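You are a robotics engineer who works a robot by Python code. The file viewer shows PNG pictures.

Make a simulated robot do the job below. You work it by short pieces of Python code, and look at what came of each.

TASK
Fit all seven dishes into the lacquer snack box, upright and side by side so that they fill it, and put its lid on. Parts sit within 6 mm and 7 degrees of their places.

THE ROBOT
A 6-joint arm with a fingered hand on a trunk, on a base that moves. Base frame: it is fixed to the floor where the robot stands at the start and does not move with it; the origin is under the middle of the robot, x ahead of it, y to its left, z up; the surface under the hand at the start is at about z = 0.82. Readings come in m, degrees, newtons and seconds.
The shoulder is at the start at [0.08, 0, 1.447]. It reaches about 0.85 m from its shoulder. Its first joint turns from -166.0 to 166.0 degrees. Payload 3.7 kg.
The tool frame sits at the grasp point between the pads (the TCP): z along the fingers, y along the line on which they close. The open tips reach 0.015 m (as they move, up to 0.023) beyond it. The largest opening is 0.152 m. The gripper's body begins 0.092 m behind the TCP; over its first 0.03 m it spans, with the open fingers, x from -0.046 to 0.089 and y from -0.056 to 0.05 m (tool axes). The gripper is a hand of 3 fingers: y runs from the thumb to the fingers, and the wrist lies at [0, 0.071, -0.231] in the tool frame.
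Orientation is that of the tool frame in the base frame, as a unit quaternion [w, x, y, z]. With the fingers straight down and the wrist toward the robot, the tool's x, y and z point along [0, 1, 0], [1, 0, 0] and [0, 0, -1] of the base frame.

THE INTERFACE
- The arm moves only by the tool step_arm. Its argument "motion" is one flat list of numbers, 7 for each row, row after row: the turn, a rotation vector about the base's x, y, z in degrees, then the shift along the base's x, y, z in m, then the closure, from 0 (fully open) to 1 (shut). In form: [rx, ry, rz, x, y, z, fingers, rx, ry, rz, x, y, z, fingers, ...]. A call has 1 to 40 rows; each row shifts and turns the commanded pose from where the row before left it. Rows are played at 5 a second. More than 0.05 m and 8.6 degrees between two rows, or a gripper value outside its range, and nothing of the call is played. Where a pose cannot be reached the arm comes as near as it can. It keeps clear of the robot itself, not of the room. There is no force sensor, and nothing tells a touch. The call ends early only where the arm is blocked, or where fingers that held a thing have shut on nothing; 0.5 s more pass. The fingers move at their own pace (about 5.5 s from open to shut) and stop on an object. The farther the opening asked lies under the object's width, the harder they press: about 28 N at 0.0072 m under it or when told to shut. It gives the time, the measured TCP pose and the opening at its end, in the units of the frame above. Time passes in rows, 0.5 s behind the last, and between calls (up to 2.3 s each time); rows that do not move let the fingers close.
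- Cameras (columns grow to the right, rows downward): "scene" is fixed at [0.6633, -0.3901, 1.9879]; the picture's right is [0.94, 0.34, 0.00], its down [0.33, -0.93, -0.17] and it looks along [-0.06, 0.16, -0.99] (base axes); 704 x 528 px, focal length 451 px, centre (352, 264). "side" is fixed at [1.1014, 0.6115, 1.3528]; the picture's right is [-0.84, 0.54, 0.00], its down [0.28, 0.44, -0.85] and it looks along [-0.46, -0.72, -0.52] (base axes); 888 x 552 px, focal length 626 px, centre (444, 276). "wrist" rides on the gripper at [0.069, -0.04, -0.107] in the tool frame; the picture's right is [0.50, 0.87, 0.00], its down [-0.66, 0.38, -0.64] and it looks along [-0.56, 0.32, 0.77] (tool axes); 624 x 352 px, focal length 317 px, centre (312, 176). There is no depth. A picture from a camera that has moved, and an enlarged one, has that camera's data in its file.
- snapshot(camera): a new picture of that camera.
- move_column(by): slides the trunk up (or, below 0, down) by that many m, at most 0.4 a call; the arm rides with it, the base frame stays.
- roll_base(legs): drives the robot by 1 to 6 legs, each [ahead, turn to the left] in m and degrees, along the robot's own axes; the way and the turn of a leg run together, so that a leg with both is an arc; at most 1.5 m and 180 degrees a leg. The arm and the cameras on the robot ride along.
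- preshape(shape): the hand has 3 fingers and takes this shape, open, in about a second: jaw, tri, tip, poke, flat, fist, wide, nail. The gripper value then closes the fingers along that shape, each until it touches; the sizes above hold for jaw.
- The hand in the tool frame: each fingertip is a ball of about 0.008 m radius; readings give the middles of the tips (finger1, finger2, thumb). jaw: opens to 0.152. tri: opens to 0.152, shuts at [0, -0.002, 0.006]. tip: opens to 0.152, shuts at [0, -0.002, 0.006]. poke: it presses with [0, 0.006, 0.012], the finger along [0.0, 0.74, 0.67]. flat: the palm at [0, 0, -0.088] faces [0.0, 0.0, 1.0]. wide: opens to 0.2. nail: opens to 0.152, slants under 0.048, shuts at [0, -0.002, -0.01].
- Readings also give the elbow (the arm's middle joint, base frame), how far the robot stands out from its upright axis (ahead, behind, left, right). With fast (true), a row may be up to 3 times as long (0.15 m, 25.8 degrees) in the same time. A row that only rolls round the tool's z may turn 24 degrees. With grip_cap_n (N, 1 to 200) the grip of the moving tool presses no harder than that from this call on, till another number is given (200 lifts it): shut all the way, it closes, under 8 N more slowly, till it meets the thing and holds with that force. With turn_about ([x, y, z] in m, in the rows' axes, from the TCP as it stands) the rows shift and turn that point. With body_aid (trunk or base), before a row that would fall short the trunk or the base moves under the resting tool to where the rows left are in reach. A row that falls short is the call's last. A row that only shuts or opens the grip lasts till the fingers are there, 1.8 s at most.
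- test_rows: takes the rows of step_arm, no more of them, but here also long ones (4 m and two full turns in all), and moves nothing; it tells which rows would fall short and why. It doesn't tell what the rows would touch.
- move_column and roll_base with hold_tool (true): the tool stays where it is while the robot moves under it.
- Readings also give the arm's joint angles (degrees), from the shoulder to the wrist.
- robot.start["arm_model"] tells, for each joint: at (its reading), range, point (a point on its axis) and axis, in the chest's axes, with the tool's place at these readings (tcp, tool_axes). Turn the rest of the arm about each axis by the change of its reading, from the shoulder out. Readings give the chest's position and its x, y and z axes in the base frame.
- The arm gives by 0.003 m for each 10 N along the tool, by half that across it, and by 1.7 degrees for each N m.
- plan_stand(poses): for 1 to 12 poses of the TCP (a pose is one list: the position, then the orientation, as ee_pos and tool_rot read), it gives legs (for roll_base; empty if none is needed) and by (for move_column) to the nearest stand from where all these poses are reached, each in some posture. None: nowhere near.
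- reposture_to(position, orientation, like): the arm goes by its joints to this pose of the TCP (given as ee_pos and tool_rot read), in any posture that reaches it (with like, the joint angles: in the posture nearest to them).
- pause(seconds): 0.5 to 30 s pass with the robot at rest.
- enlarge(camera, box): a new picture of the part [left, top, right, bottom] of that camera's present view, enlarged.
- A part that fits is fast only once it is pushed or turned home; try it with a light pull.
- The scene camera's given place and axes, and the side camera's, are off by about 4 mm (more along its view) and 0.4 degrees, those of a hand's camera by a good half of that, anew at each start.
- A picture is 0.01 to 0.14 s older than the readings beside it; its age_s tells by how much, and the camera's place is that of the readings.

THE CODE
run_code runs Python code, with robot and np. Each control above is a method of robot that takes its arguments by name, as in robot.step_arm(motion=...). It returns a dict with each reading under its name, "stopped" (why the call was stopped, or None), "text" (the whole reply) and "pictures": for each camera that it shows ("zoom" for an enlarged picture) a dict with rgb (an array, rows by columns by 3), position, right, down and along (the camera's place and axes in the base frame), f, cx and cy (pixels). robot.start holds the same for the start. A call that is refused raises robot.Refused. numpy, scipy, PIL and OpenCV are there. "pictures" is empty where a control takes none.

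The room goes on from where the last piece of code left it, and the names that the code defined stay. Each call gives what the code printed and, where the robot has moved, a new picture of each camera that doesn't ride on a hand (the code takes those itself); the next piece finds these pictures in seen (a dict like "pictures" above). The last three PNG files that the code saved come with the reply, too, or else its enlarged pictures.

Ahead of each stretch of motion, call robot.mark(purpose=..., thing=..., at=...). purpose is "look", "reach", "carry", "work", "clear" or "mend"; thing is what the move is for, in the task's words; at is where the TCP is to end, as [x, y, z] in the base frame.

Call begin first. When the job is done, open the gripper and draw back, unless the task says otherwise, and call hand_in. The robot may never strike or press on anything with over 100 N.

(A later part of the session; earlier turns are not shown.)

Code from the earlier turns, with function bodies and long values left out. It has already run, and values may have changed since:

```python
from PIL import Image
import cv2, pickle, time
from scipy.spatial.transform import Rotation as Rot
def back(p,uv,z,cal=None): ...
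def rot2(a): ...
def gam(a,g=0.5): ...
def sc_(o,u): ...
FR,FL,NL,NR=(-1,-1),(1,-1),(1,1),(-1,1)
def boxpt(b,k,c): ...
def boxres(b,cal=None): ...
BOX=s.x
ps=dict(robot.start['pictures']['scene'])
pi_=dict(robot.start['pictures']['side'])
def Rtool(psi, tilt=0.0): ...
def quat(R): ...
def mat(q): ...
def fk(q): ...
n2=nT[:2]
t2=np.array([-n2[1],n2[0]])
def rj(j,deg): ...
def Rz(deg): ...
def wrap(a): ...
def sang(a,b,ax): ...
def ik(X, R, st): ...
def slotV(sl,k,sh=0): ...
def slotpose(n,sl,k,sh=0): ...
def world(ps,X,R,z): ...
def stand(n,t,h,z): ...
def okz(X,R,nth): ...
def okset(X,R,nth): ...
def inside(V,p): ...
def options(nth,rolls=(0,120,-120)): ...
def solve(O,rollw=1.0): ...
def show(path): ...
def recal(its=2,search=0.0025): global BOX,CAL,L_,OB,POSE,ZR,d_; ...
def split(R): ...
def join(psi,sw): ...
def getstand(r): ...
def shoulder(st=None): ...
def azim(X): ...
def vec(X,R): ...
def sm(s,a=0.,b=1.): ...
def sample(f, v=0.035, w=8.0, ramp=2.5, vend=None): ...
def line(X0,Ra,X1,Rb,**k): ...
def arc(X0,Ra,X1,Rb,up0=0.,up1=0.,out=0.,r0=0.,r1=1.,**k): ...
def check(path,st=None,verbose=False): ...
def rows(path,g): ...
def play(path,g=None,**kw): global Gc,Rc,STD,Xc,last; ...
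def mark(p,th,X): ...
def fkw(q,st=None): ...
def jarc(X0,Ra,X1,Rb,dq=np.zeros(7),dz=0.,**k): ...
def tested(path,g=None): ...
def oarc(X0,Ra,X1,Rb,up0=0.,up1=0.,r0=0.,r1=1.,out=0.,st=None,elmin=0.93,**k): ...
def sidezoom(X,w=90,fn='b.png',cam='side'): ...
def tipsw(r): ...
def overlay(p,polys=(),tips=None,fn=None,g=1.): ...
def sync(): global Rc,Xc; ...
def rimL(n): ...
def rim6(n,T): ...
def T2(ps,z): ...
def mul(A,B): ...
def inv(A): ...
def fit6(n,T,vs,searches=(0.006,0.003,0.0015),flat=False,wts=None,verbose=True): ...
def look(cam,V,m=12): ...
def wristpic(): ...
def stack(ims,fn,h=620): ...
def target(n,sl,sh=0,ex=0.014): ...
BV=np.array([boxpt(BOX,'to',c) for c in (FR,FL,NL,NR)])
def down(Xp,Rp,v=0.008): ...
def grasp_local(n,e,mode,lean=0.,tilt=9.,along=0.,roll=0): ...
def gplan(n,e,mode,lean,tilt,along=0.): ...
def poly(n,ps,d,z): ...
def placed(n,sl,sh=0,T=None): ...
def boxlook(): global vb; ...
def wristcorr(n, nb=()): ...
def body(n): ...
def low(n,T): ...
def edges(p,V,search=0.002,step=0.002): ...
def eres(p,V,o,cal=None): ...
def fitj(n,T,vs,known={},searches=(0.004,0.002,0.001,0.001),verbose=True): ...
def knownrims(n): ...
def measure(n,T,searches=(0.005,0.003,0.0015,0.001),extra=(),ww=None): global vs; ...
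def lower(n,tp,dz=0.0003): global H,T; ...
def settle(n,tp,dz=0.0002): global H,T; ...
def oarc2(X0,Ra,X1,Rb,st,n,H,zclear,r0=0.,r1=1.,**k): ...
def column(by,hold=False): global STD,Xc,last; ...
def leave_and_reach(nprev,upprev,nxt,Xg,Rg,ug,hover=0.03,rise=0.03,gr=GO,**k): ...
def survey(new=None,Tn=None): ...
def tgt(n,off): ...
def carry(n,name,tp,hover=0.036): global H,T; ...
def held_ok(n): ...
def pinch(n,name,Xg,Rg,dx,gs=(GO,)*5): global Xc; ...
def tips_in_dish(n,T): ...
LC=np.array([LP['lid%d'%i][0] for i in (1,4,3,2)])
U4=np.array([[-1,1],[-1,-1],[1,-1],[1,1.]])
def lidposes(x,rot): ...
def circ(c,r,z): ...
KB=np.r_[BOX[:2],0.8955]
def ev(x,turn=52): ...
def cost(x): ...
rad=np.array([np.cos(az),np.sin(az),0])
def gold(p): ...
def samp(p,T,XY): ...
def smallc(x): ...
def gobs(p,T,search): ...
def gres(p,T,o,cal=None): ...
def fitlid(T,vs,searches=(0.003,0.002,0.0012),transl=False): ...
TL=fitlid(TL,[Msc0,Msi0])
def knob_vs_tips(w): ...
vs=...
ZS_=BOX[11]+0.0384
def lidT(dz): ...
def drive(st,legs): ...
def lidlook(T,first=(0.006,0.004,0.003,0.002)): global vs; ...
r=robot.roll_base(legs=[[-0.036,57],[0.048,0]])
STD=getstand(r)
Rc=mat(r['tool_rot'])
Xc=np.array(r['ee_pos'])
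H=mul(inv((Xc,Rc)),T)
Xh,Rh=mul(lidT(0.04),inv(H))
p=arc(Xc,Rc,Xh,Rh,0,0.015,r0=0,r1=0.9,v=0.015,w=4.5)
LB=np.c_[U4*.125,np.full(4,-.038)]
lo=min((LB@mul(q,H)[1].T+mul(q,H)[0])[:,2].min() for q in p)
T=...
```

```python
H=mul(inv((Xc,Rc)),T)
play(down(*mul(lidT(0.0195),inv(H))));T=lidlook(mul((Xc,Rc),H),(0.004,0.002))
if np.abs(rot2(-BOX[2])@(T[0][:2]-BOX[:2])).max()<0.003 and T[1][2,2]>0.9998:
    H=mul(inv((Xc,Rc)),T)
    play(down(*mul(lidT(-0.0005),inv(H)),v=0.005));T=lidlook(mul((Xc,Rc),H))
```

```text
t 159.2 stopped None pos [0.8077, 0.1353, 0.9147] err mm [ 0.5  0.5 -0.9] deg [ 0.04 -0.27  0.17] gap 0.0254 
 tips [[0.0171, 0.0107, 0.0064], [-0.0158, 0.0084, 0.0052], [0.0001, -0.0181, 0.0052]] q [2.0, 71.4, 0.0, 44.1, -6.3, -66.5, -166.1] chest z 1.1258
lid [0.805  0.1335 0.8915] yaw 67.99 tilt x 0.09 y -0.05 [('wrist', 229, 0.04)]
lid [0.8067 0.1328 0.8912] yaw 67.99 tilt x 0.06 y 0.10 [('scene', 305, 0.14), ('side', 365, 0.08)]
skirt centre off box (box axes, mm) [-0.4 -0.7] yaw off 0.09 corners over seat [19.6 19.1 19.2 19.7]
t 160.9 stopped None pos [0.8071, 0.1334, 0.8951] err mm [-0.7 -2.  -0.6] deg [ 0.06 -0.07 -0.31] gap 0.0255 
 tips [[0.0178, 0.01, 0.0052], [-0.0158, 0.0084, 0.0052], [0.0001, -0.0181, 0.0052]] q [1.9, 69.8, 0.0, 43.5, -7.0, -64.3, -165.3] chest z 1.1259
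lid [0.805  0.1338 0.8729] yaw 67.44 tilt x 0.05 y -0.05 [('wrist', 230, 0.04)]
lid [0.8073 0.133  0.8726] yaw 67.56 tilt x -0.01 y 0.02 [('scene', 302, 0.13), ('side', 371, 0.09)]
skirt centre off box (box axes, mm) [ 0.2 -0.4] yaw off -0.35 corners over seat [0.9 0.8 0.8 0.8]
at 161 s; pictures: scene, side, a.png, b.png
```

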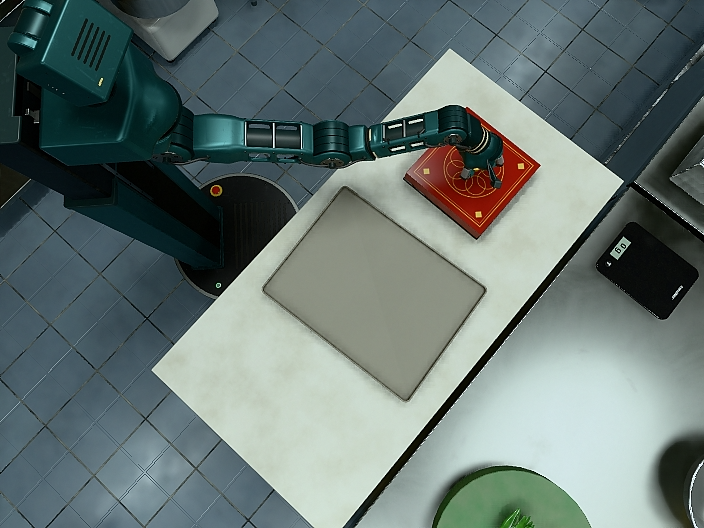

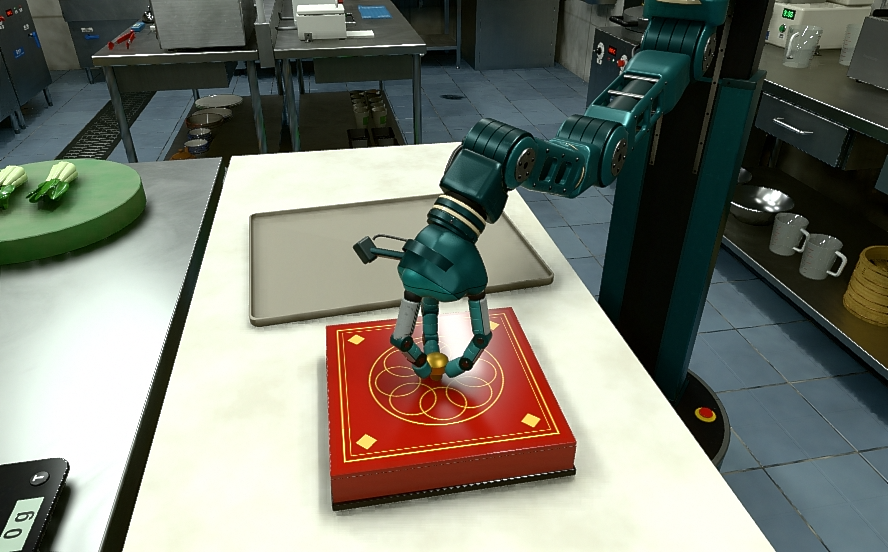

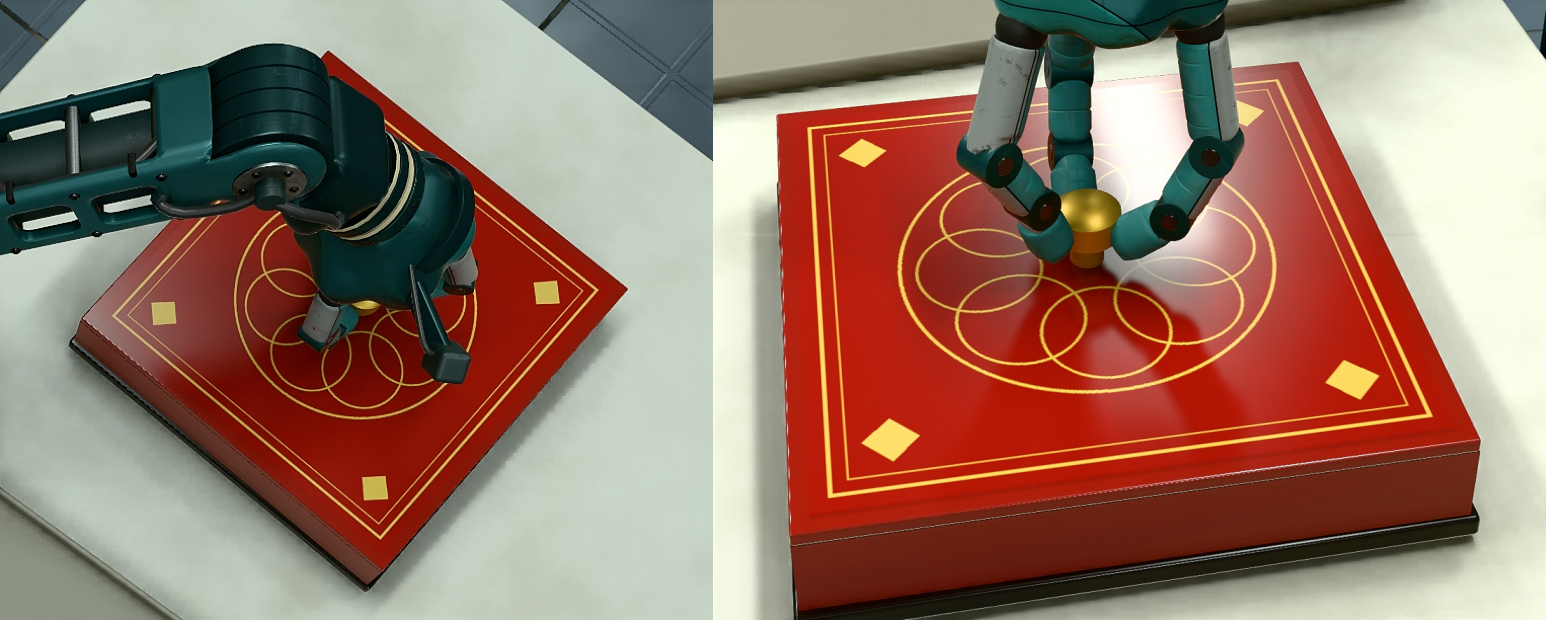

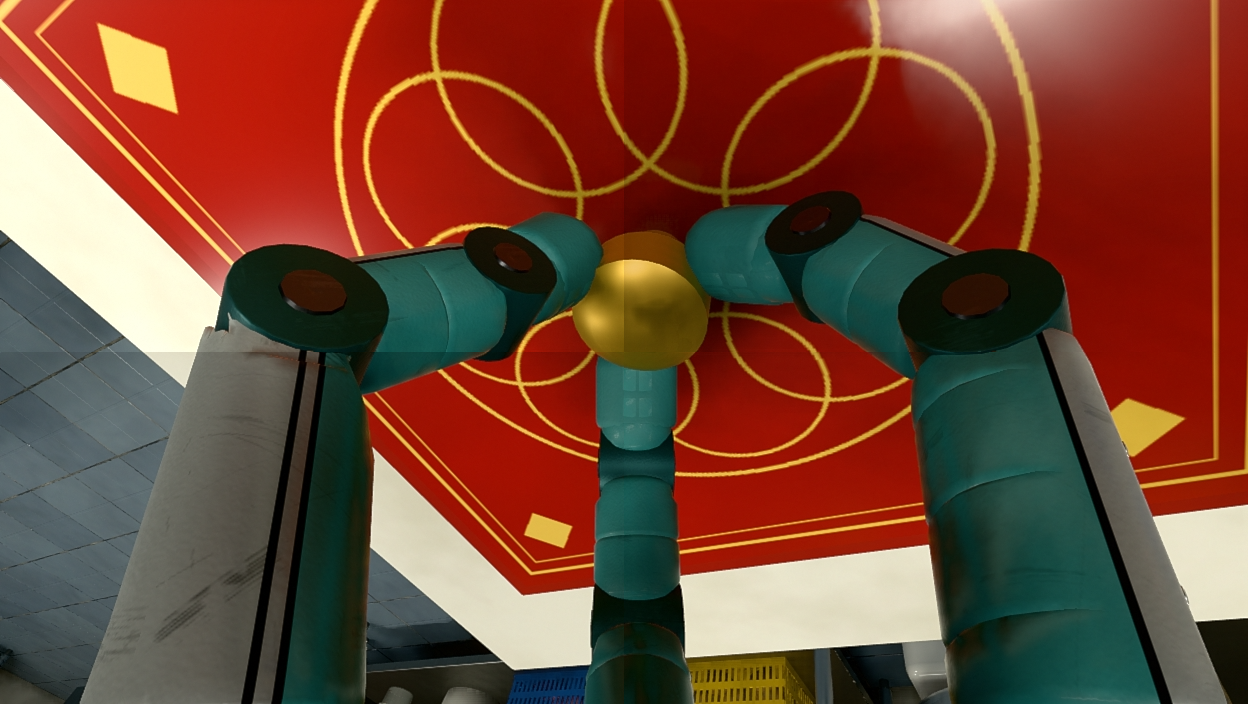

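```python
X0=Xc.copy()
mark('work','lid',X0-[0,0,0.005])
play([(X0-[0,0,z],Rc) for z in (0.002,0.004,0.005)])
T=lidlook(T,(0.004,0.002))
c=sidezoom(boxpt(BOX,'ft',NR),45,None);d=sidezoom(boxpt(BOX,'ft',NL),45,None);stack([gam(d['rgb'],.6),gam(c['rgb'],.6)],'b.png',450)
```

```text
t 162.0 stopped None pos [0.807, 0.1333, 0.8947] err mm [-0.8 -2.1  4. ] deg [ 0.22 -0.22 -0.14] gap 0.0256 
 tips [[0.0178, 0.01, 0.0052], [-0.0158, 0.0084, 0.0052], [0.0001, -0.0181, 0.0052]] q [1.9, 69.7, 0.0, 43.3, -7.0, -63.8, -165.2] chest z 1.1256
lid [0.8061 0.1338 0.8717] yaw 67.49 tilt x -0.11 y -0.12 [('wrist', 229, 0.04)]
lid [0.8071 0.1329 0.8726] yaw 67.54 tilt x -0.01 y 0.04 [('scene', 305, 0.12), ('side', 369, 0.09)]
skirt centre off box (box axes, mm) [ 0.  -0.5] yaw off -0.36 corners over seat [0.9 0.8 0.7 0.8]
at 162 s; pictures: scene, side, a.png, b.png
```

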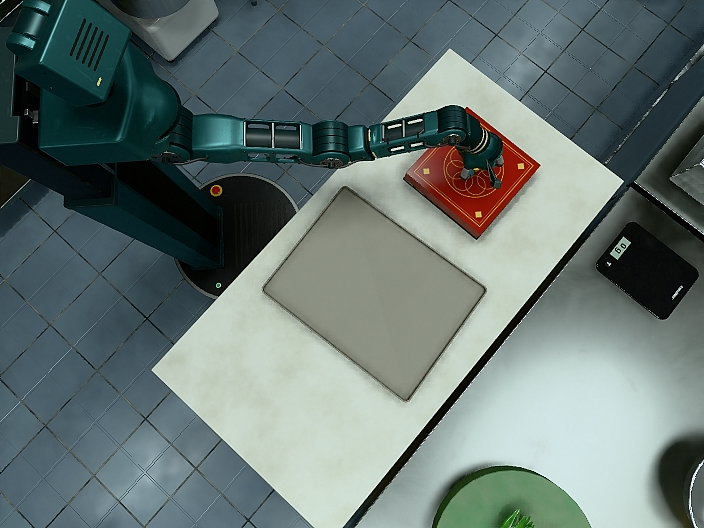

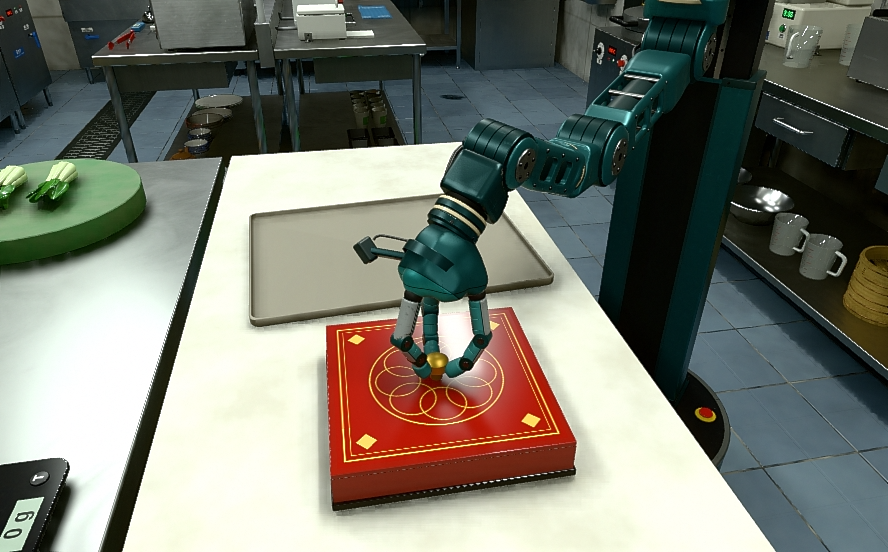

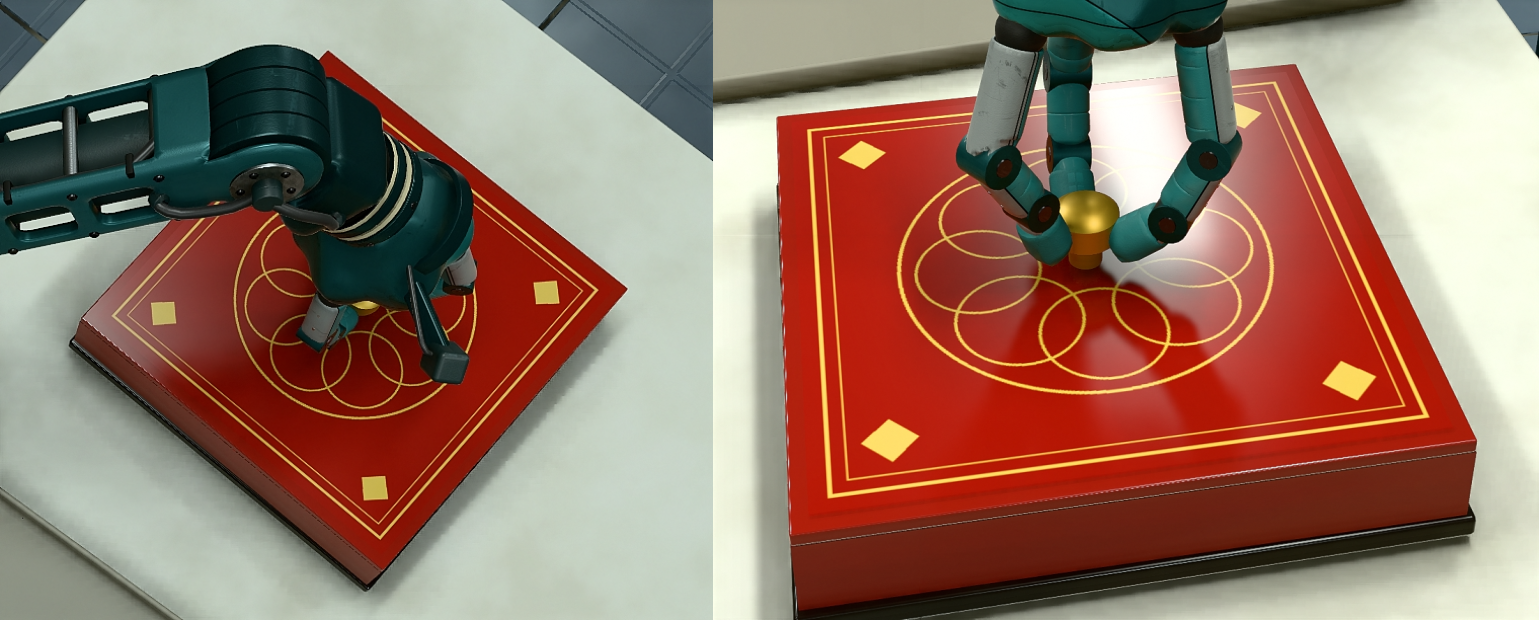

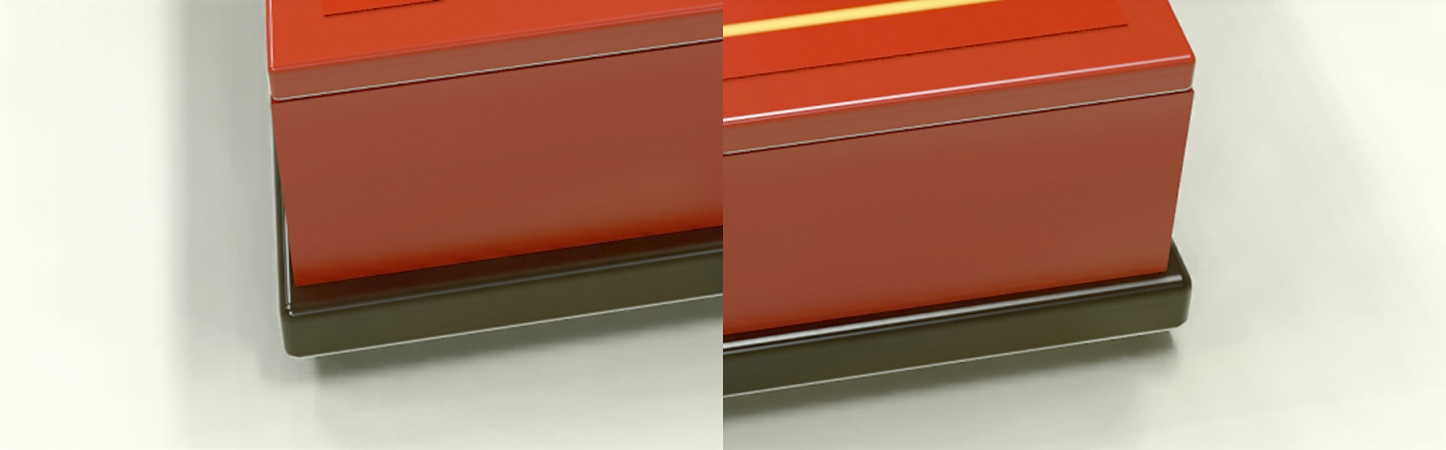

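```python
az=np.radians(azim(X0));rad=np.array([np.cos(az),np.sin(az),0])
Xr=X0+[0,0,0.0005];X1=Xr+[0,0,0.035];X2=Xr+[0,0,0.16]-rad*0.07
p1=[(Xr,Rc),(Xr,Rc)]+[(Xr+[0,0,z],Rc) for z in (0.005,0.017,0.035)]
p2=arc(X1,Rc,X2,Rz(-10)@Rc,0.05,0,v=0.03,ramp=1.8);p=p1+p2;check(p)
g=[1,0.7,0.7,0.7,0.65]+[0.0]*len(p2)
mark('clear','lid',X2)
if tested(p,0.7):
    play(p+[p[-1]],g+[0.0])
    vs=[look('scene',BV,25),look('side',BV,35)];T=fitlid(T,vs)
    print('off box mm',np.round(rot2(-BOX[2])@(T[0][:2]-BOX[:2])*1000,1),'over seat',round((T[0][2]-ZS_)*1000,1))
    stack([v['rgb'] for v in vs],'a.png')
    a=robot.snapshot(camera='scene');print(a['finger_gap'] if 'finger_gap' in a else '')
    Image.fromarray(cv2.addWeighted(a['pictures']['scene']['rgb'],.5,robot.start['pictures']['scene']['rgb'],.5,0)).resize((1408,1056)).save('b.png')
```

```text
11 rows; q5 -16..-7 q6 -97..-64 q7 -166..-162 dmax 0.589 elbow 1.044 z 0.896..1.056 maxstep 7
every row is in reach
t 166.4 stopped None pos [0.7429, 0.1101, 1.0576] err mm [0.2 0.5 1.4] deg [-0.25 -0.05 -0.02] gap 0.1517 
 tips [[0.0739, 0.0426, 0.0058], [-0.0741, 0.0422, 0.0062], [0.0004, -0.0844, 0.0065]] q [-0.5, 76.9, 0.0, 67.2, -15.6, -96.4, -162.1] chest z 1.1264
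lid [0.8067 0.133  0.8727] yaw 67.55 tilt x -0.00 y 0.02 [('scene', 355, 0.14), ('side', 435, 0.08)]
off box mm [-0.4 -0.6] over seat 0.9
at 166 s; pictures: scene, side, a.png, b.png
```

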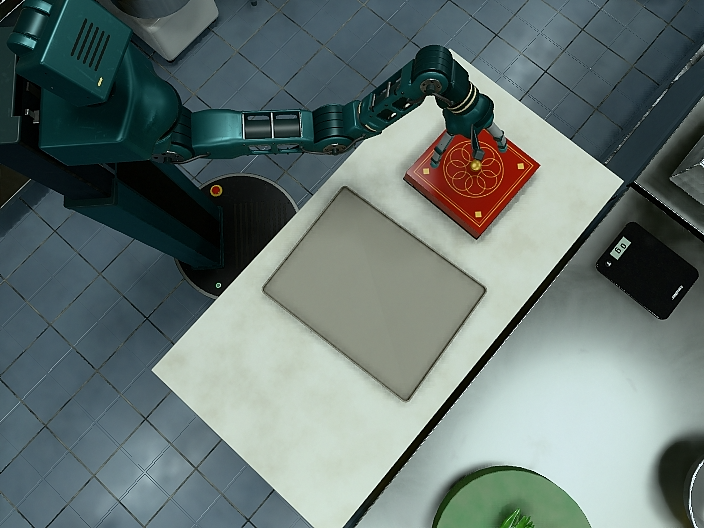

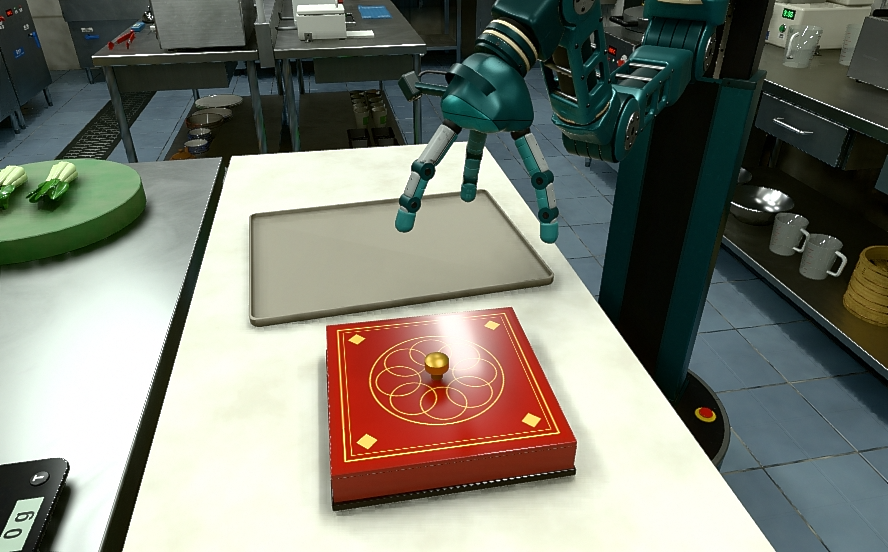

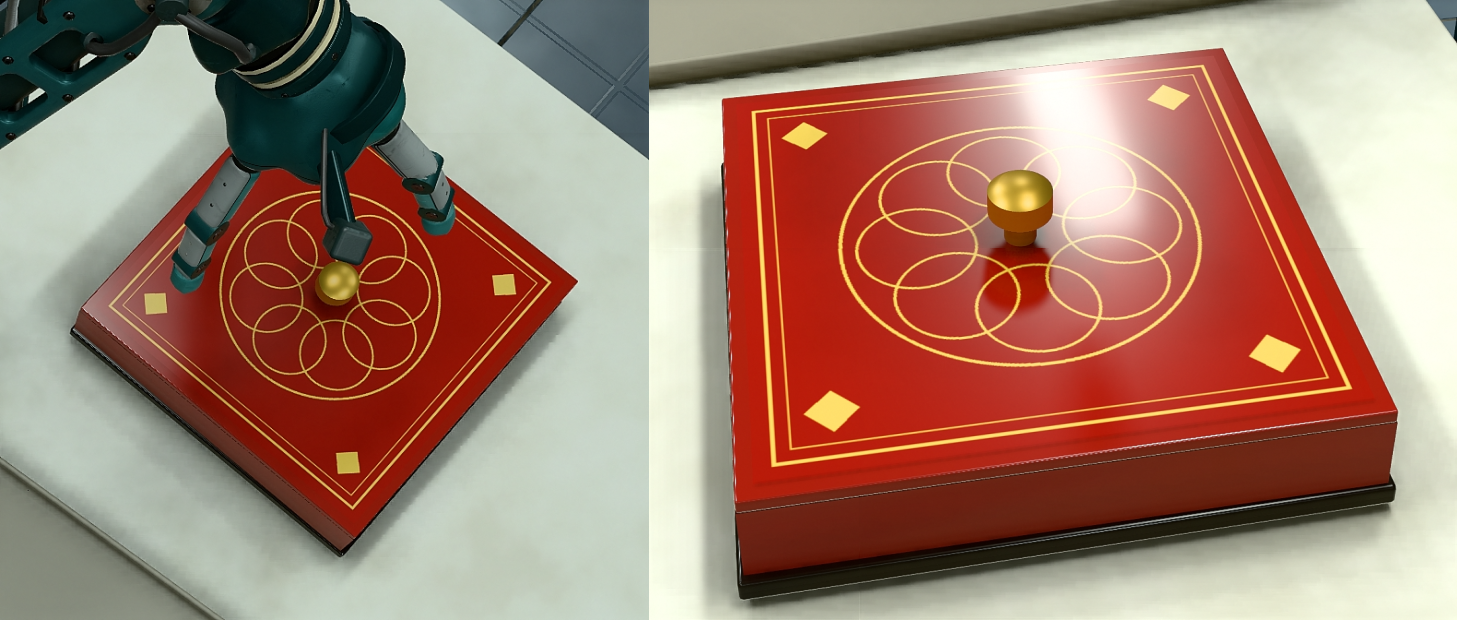

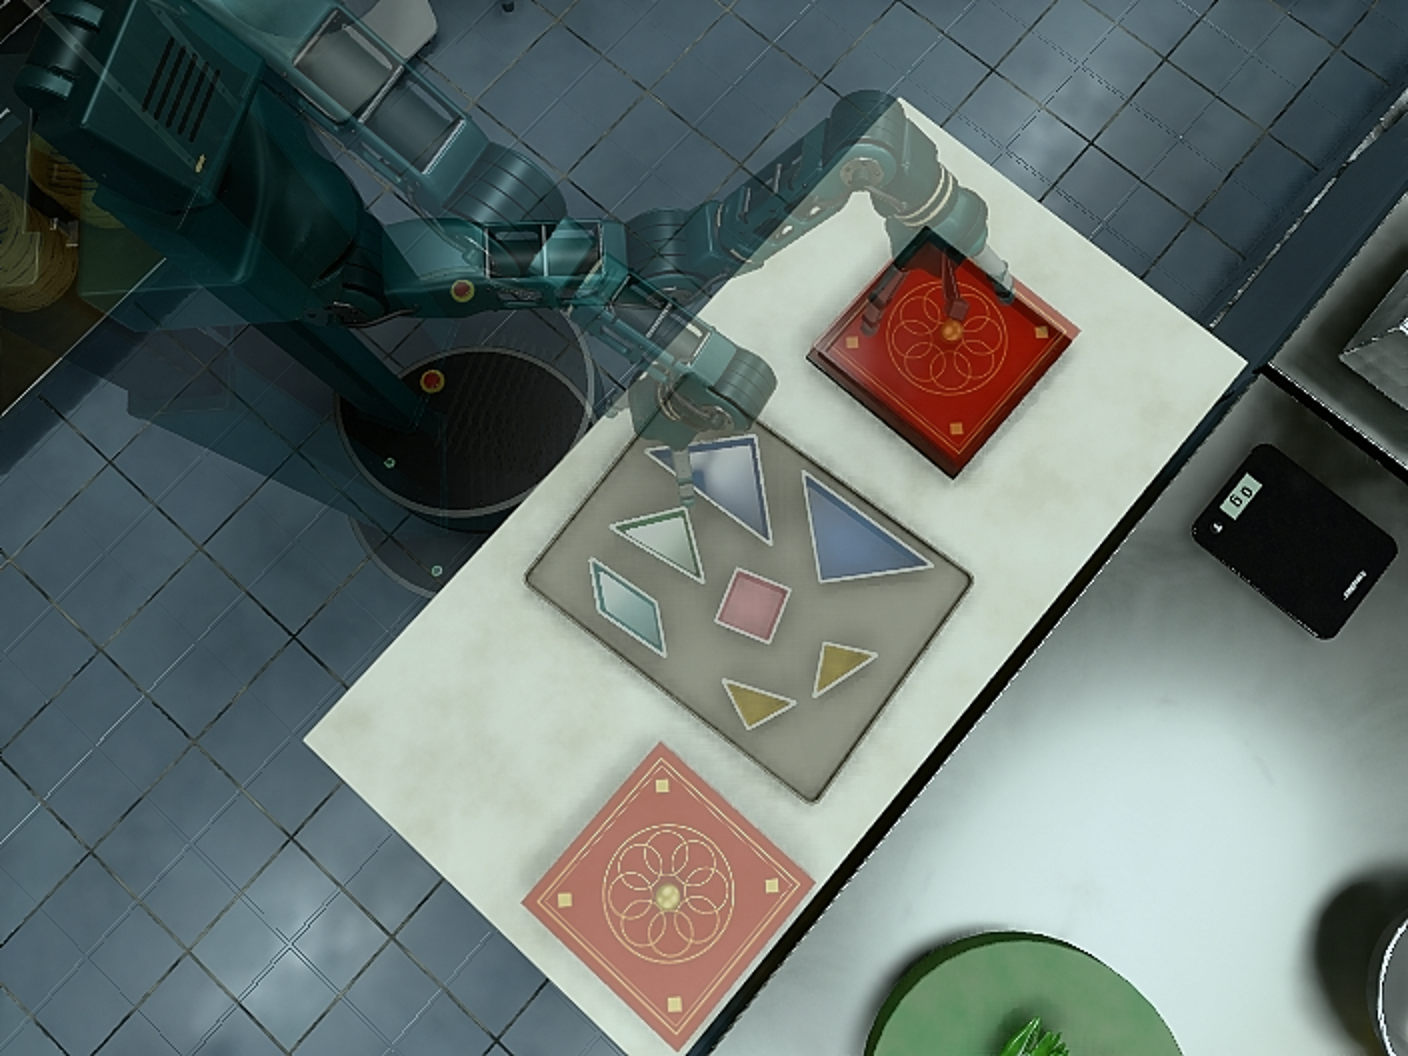

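Request:
hand_in()

```text
Handed in.
```

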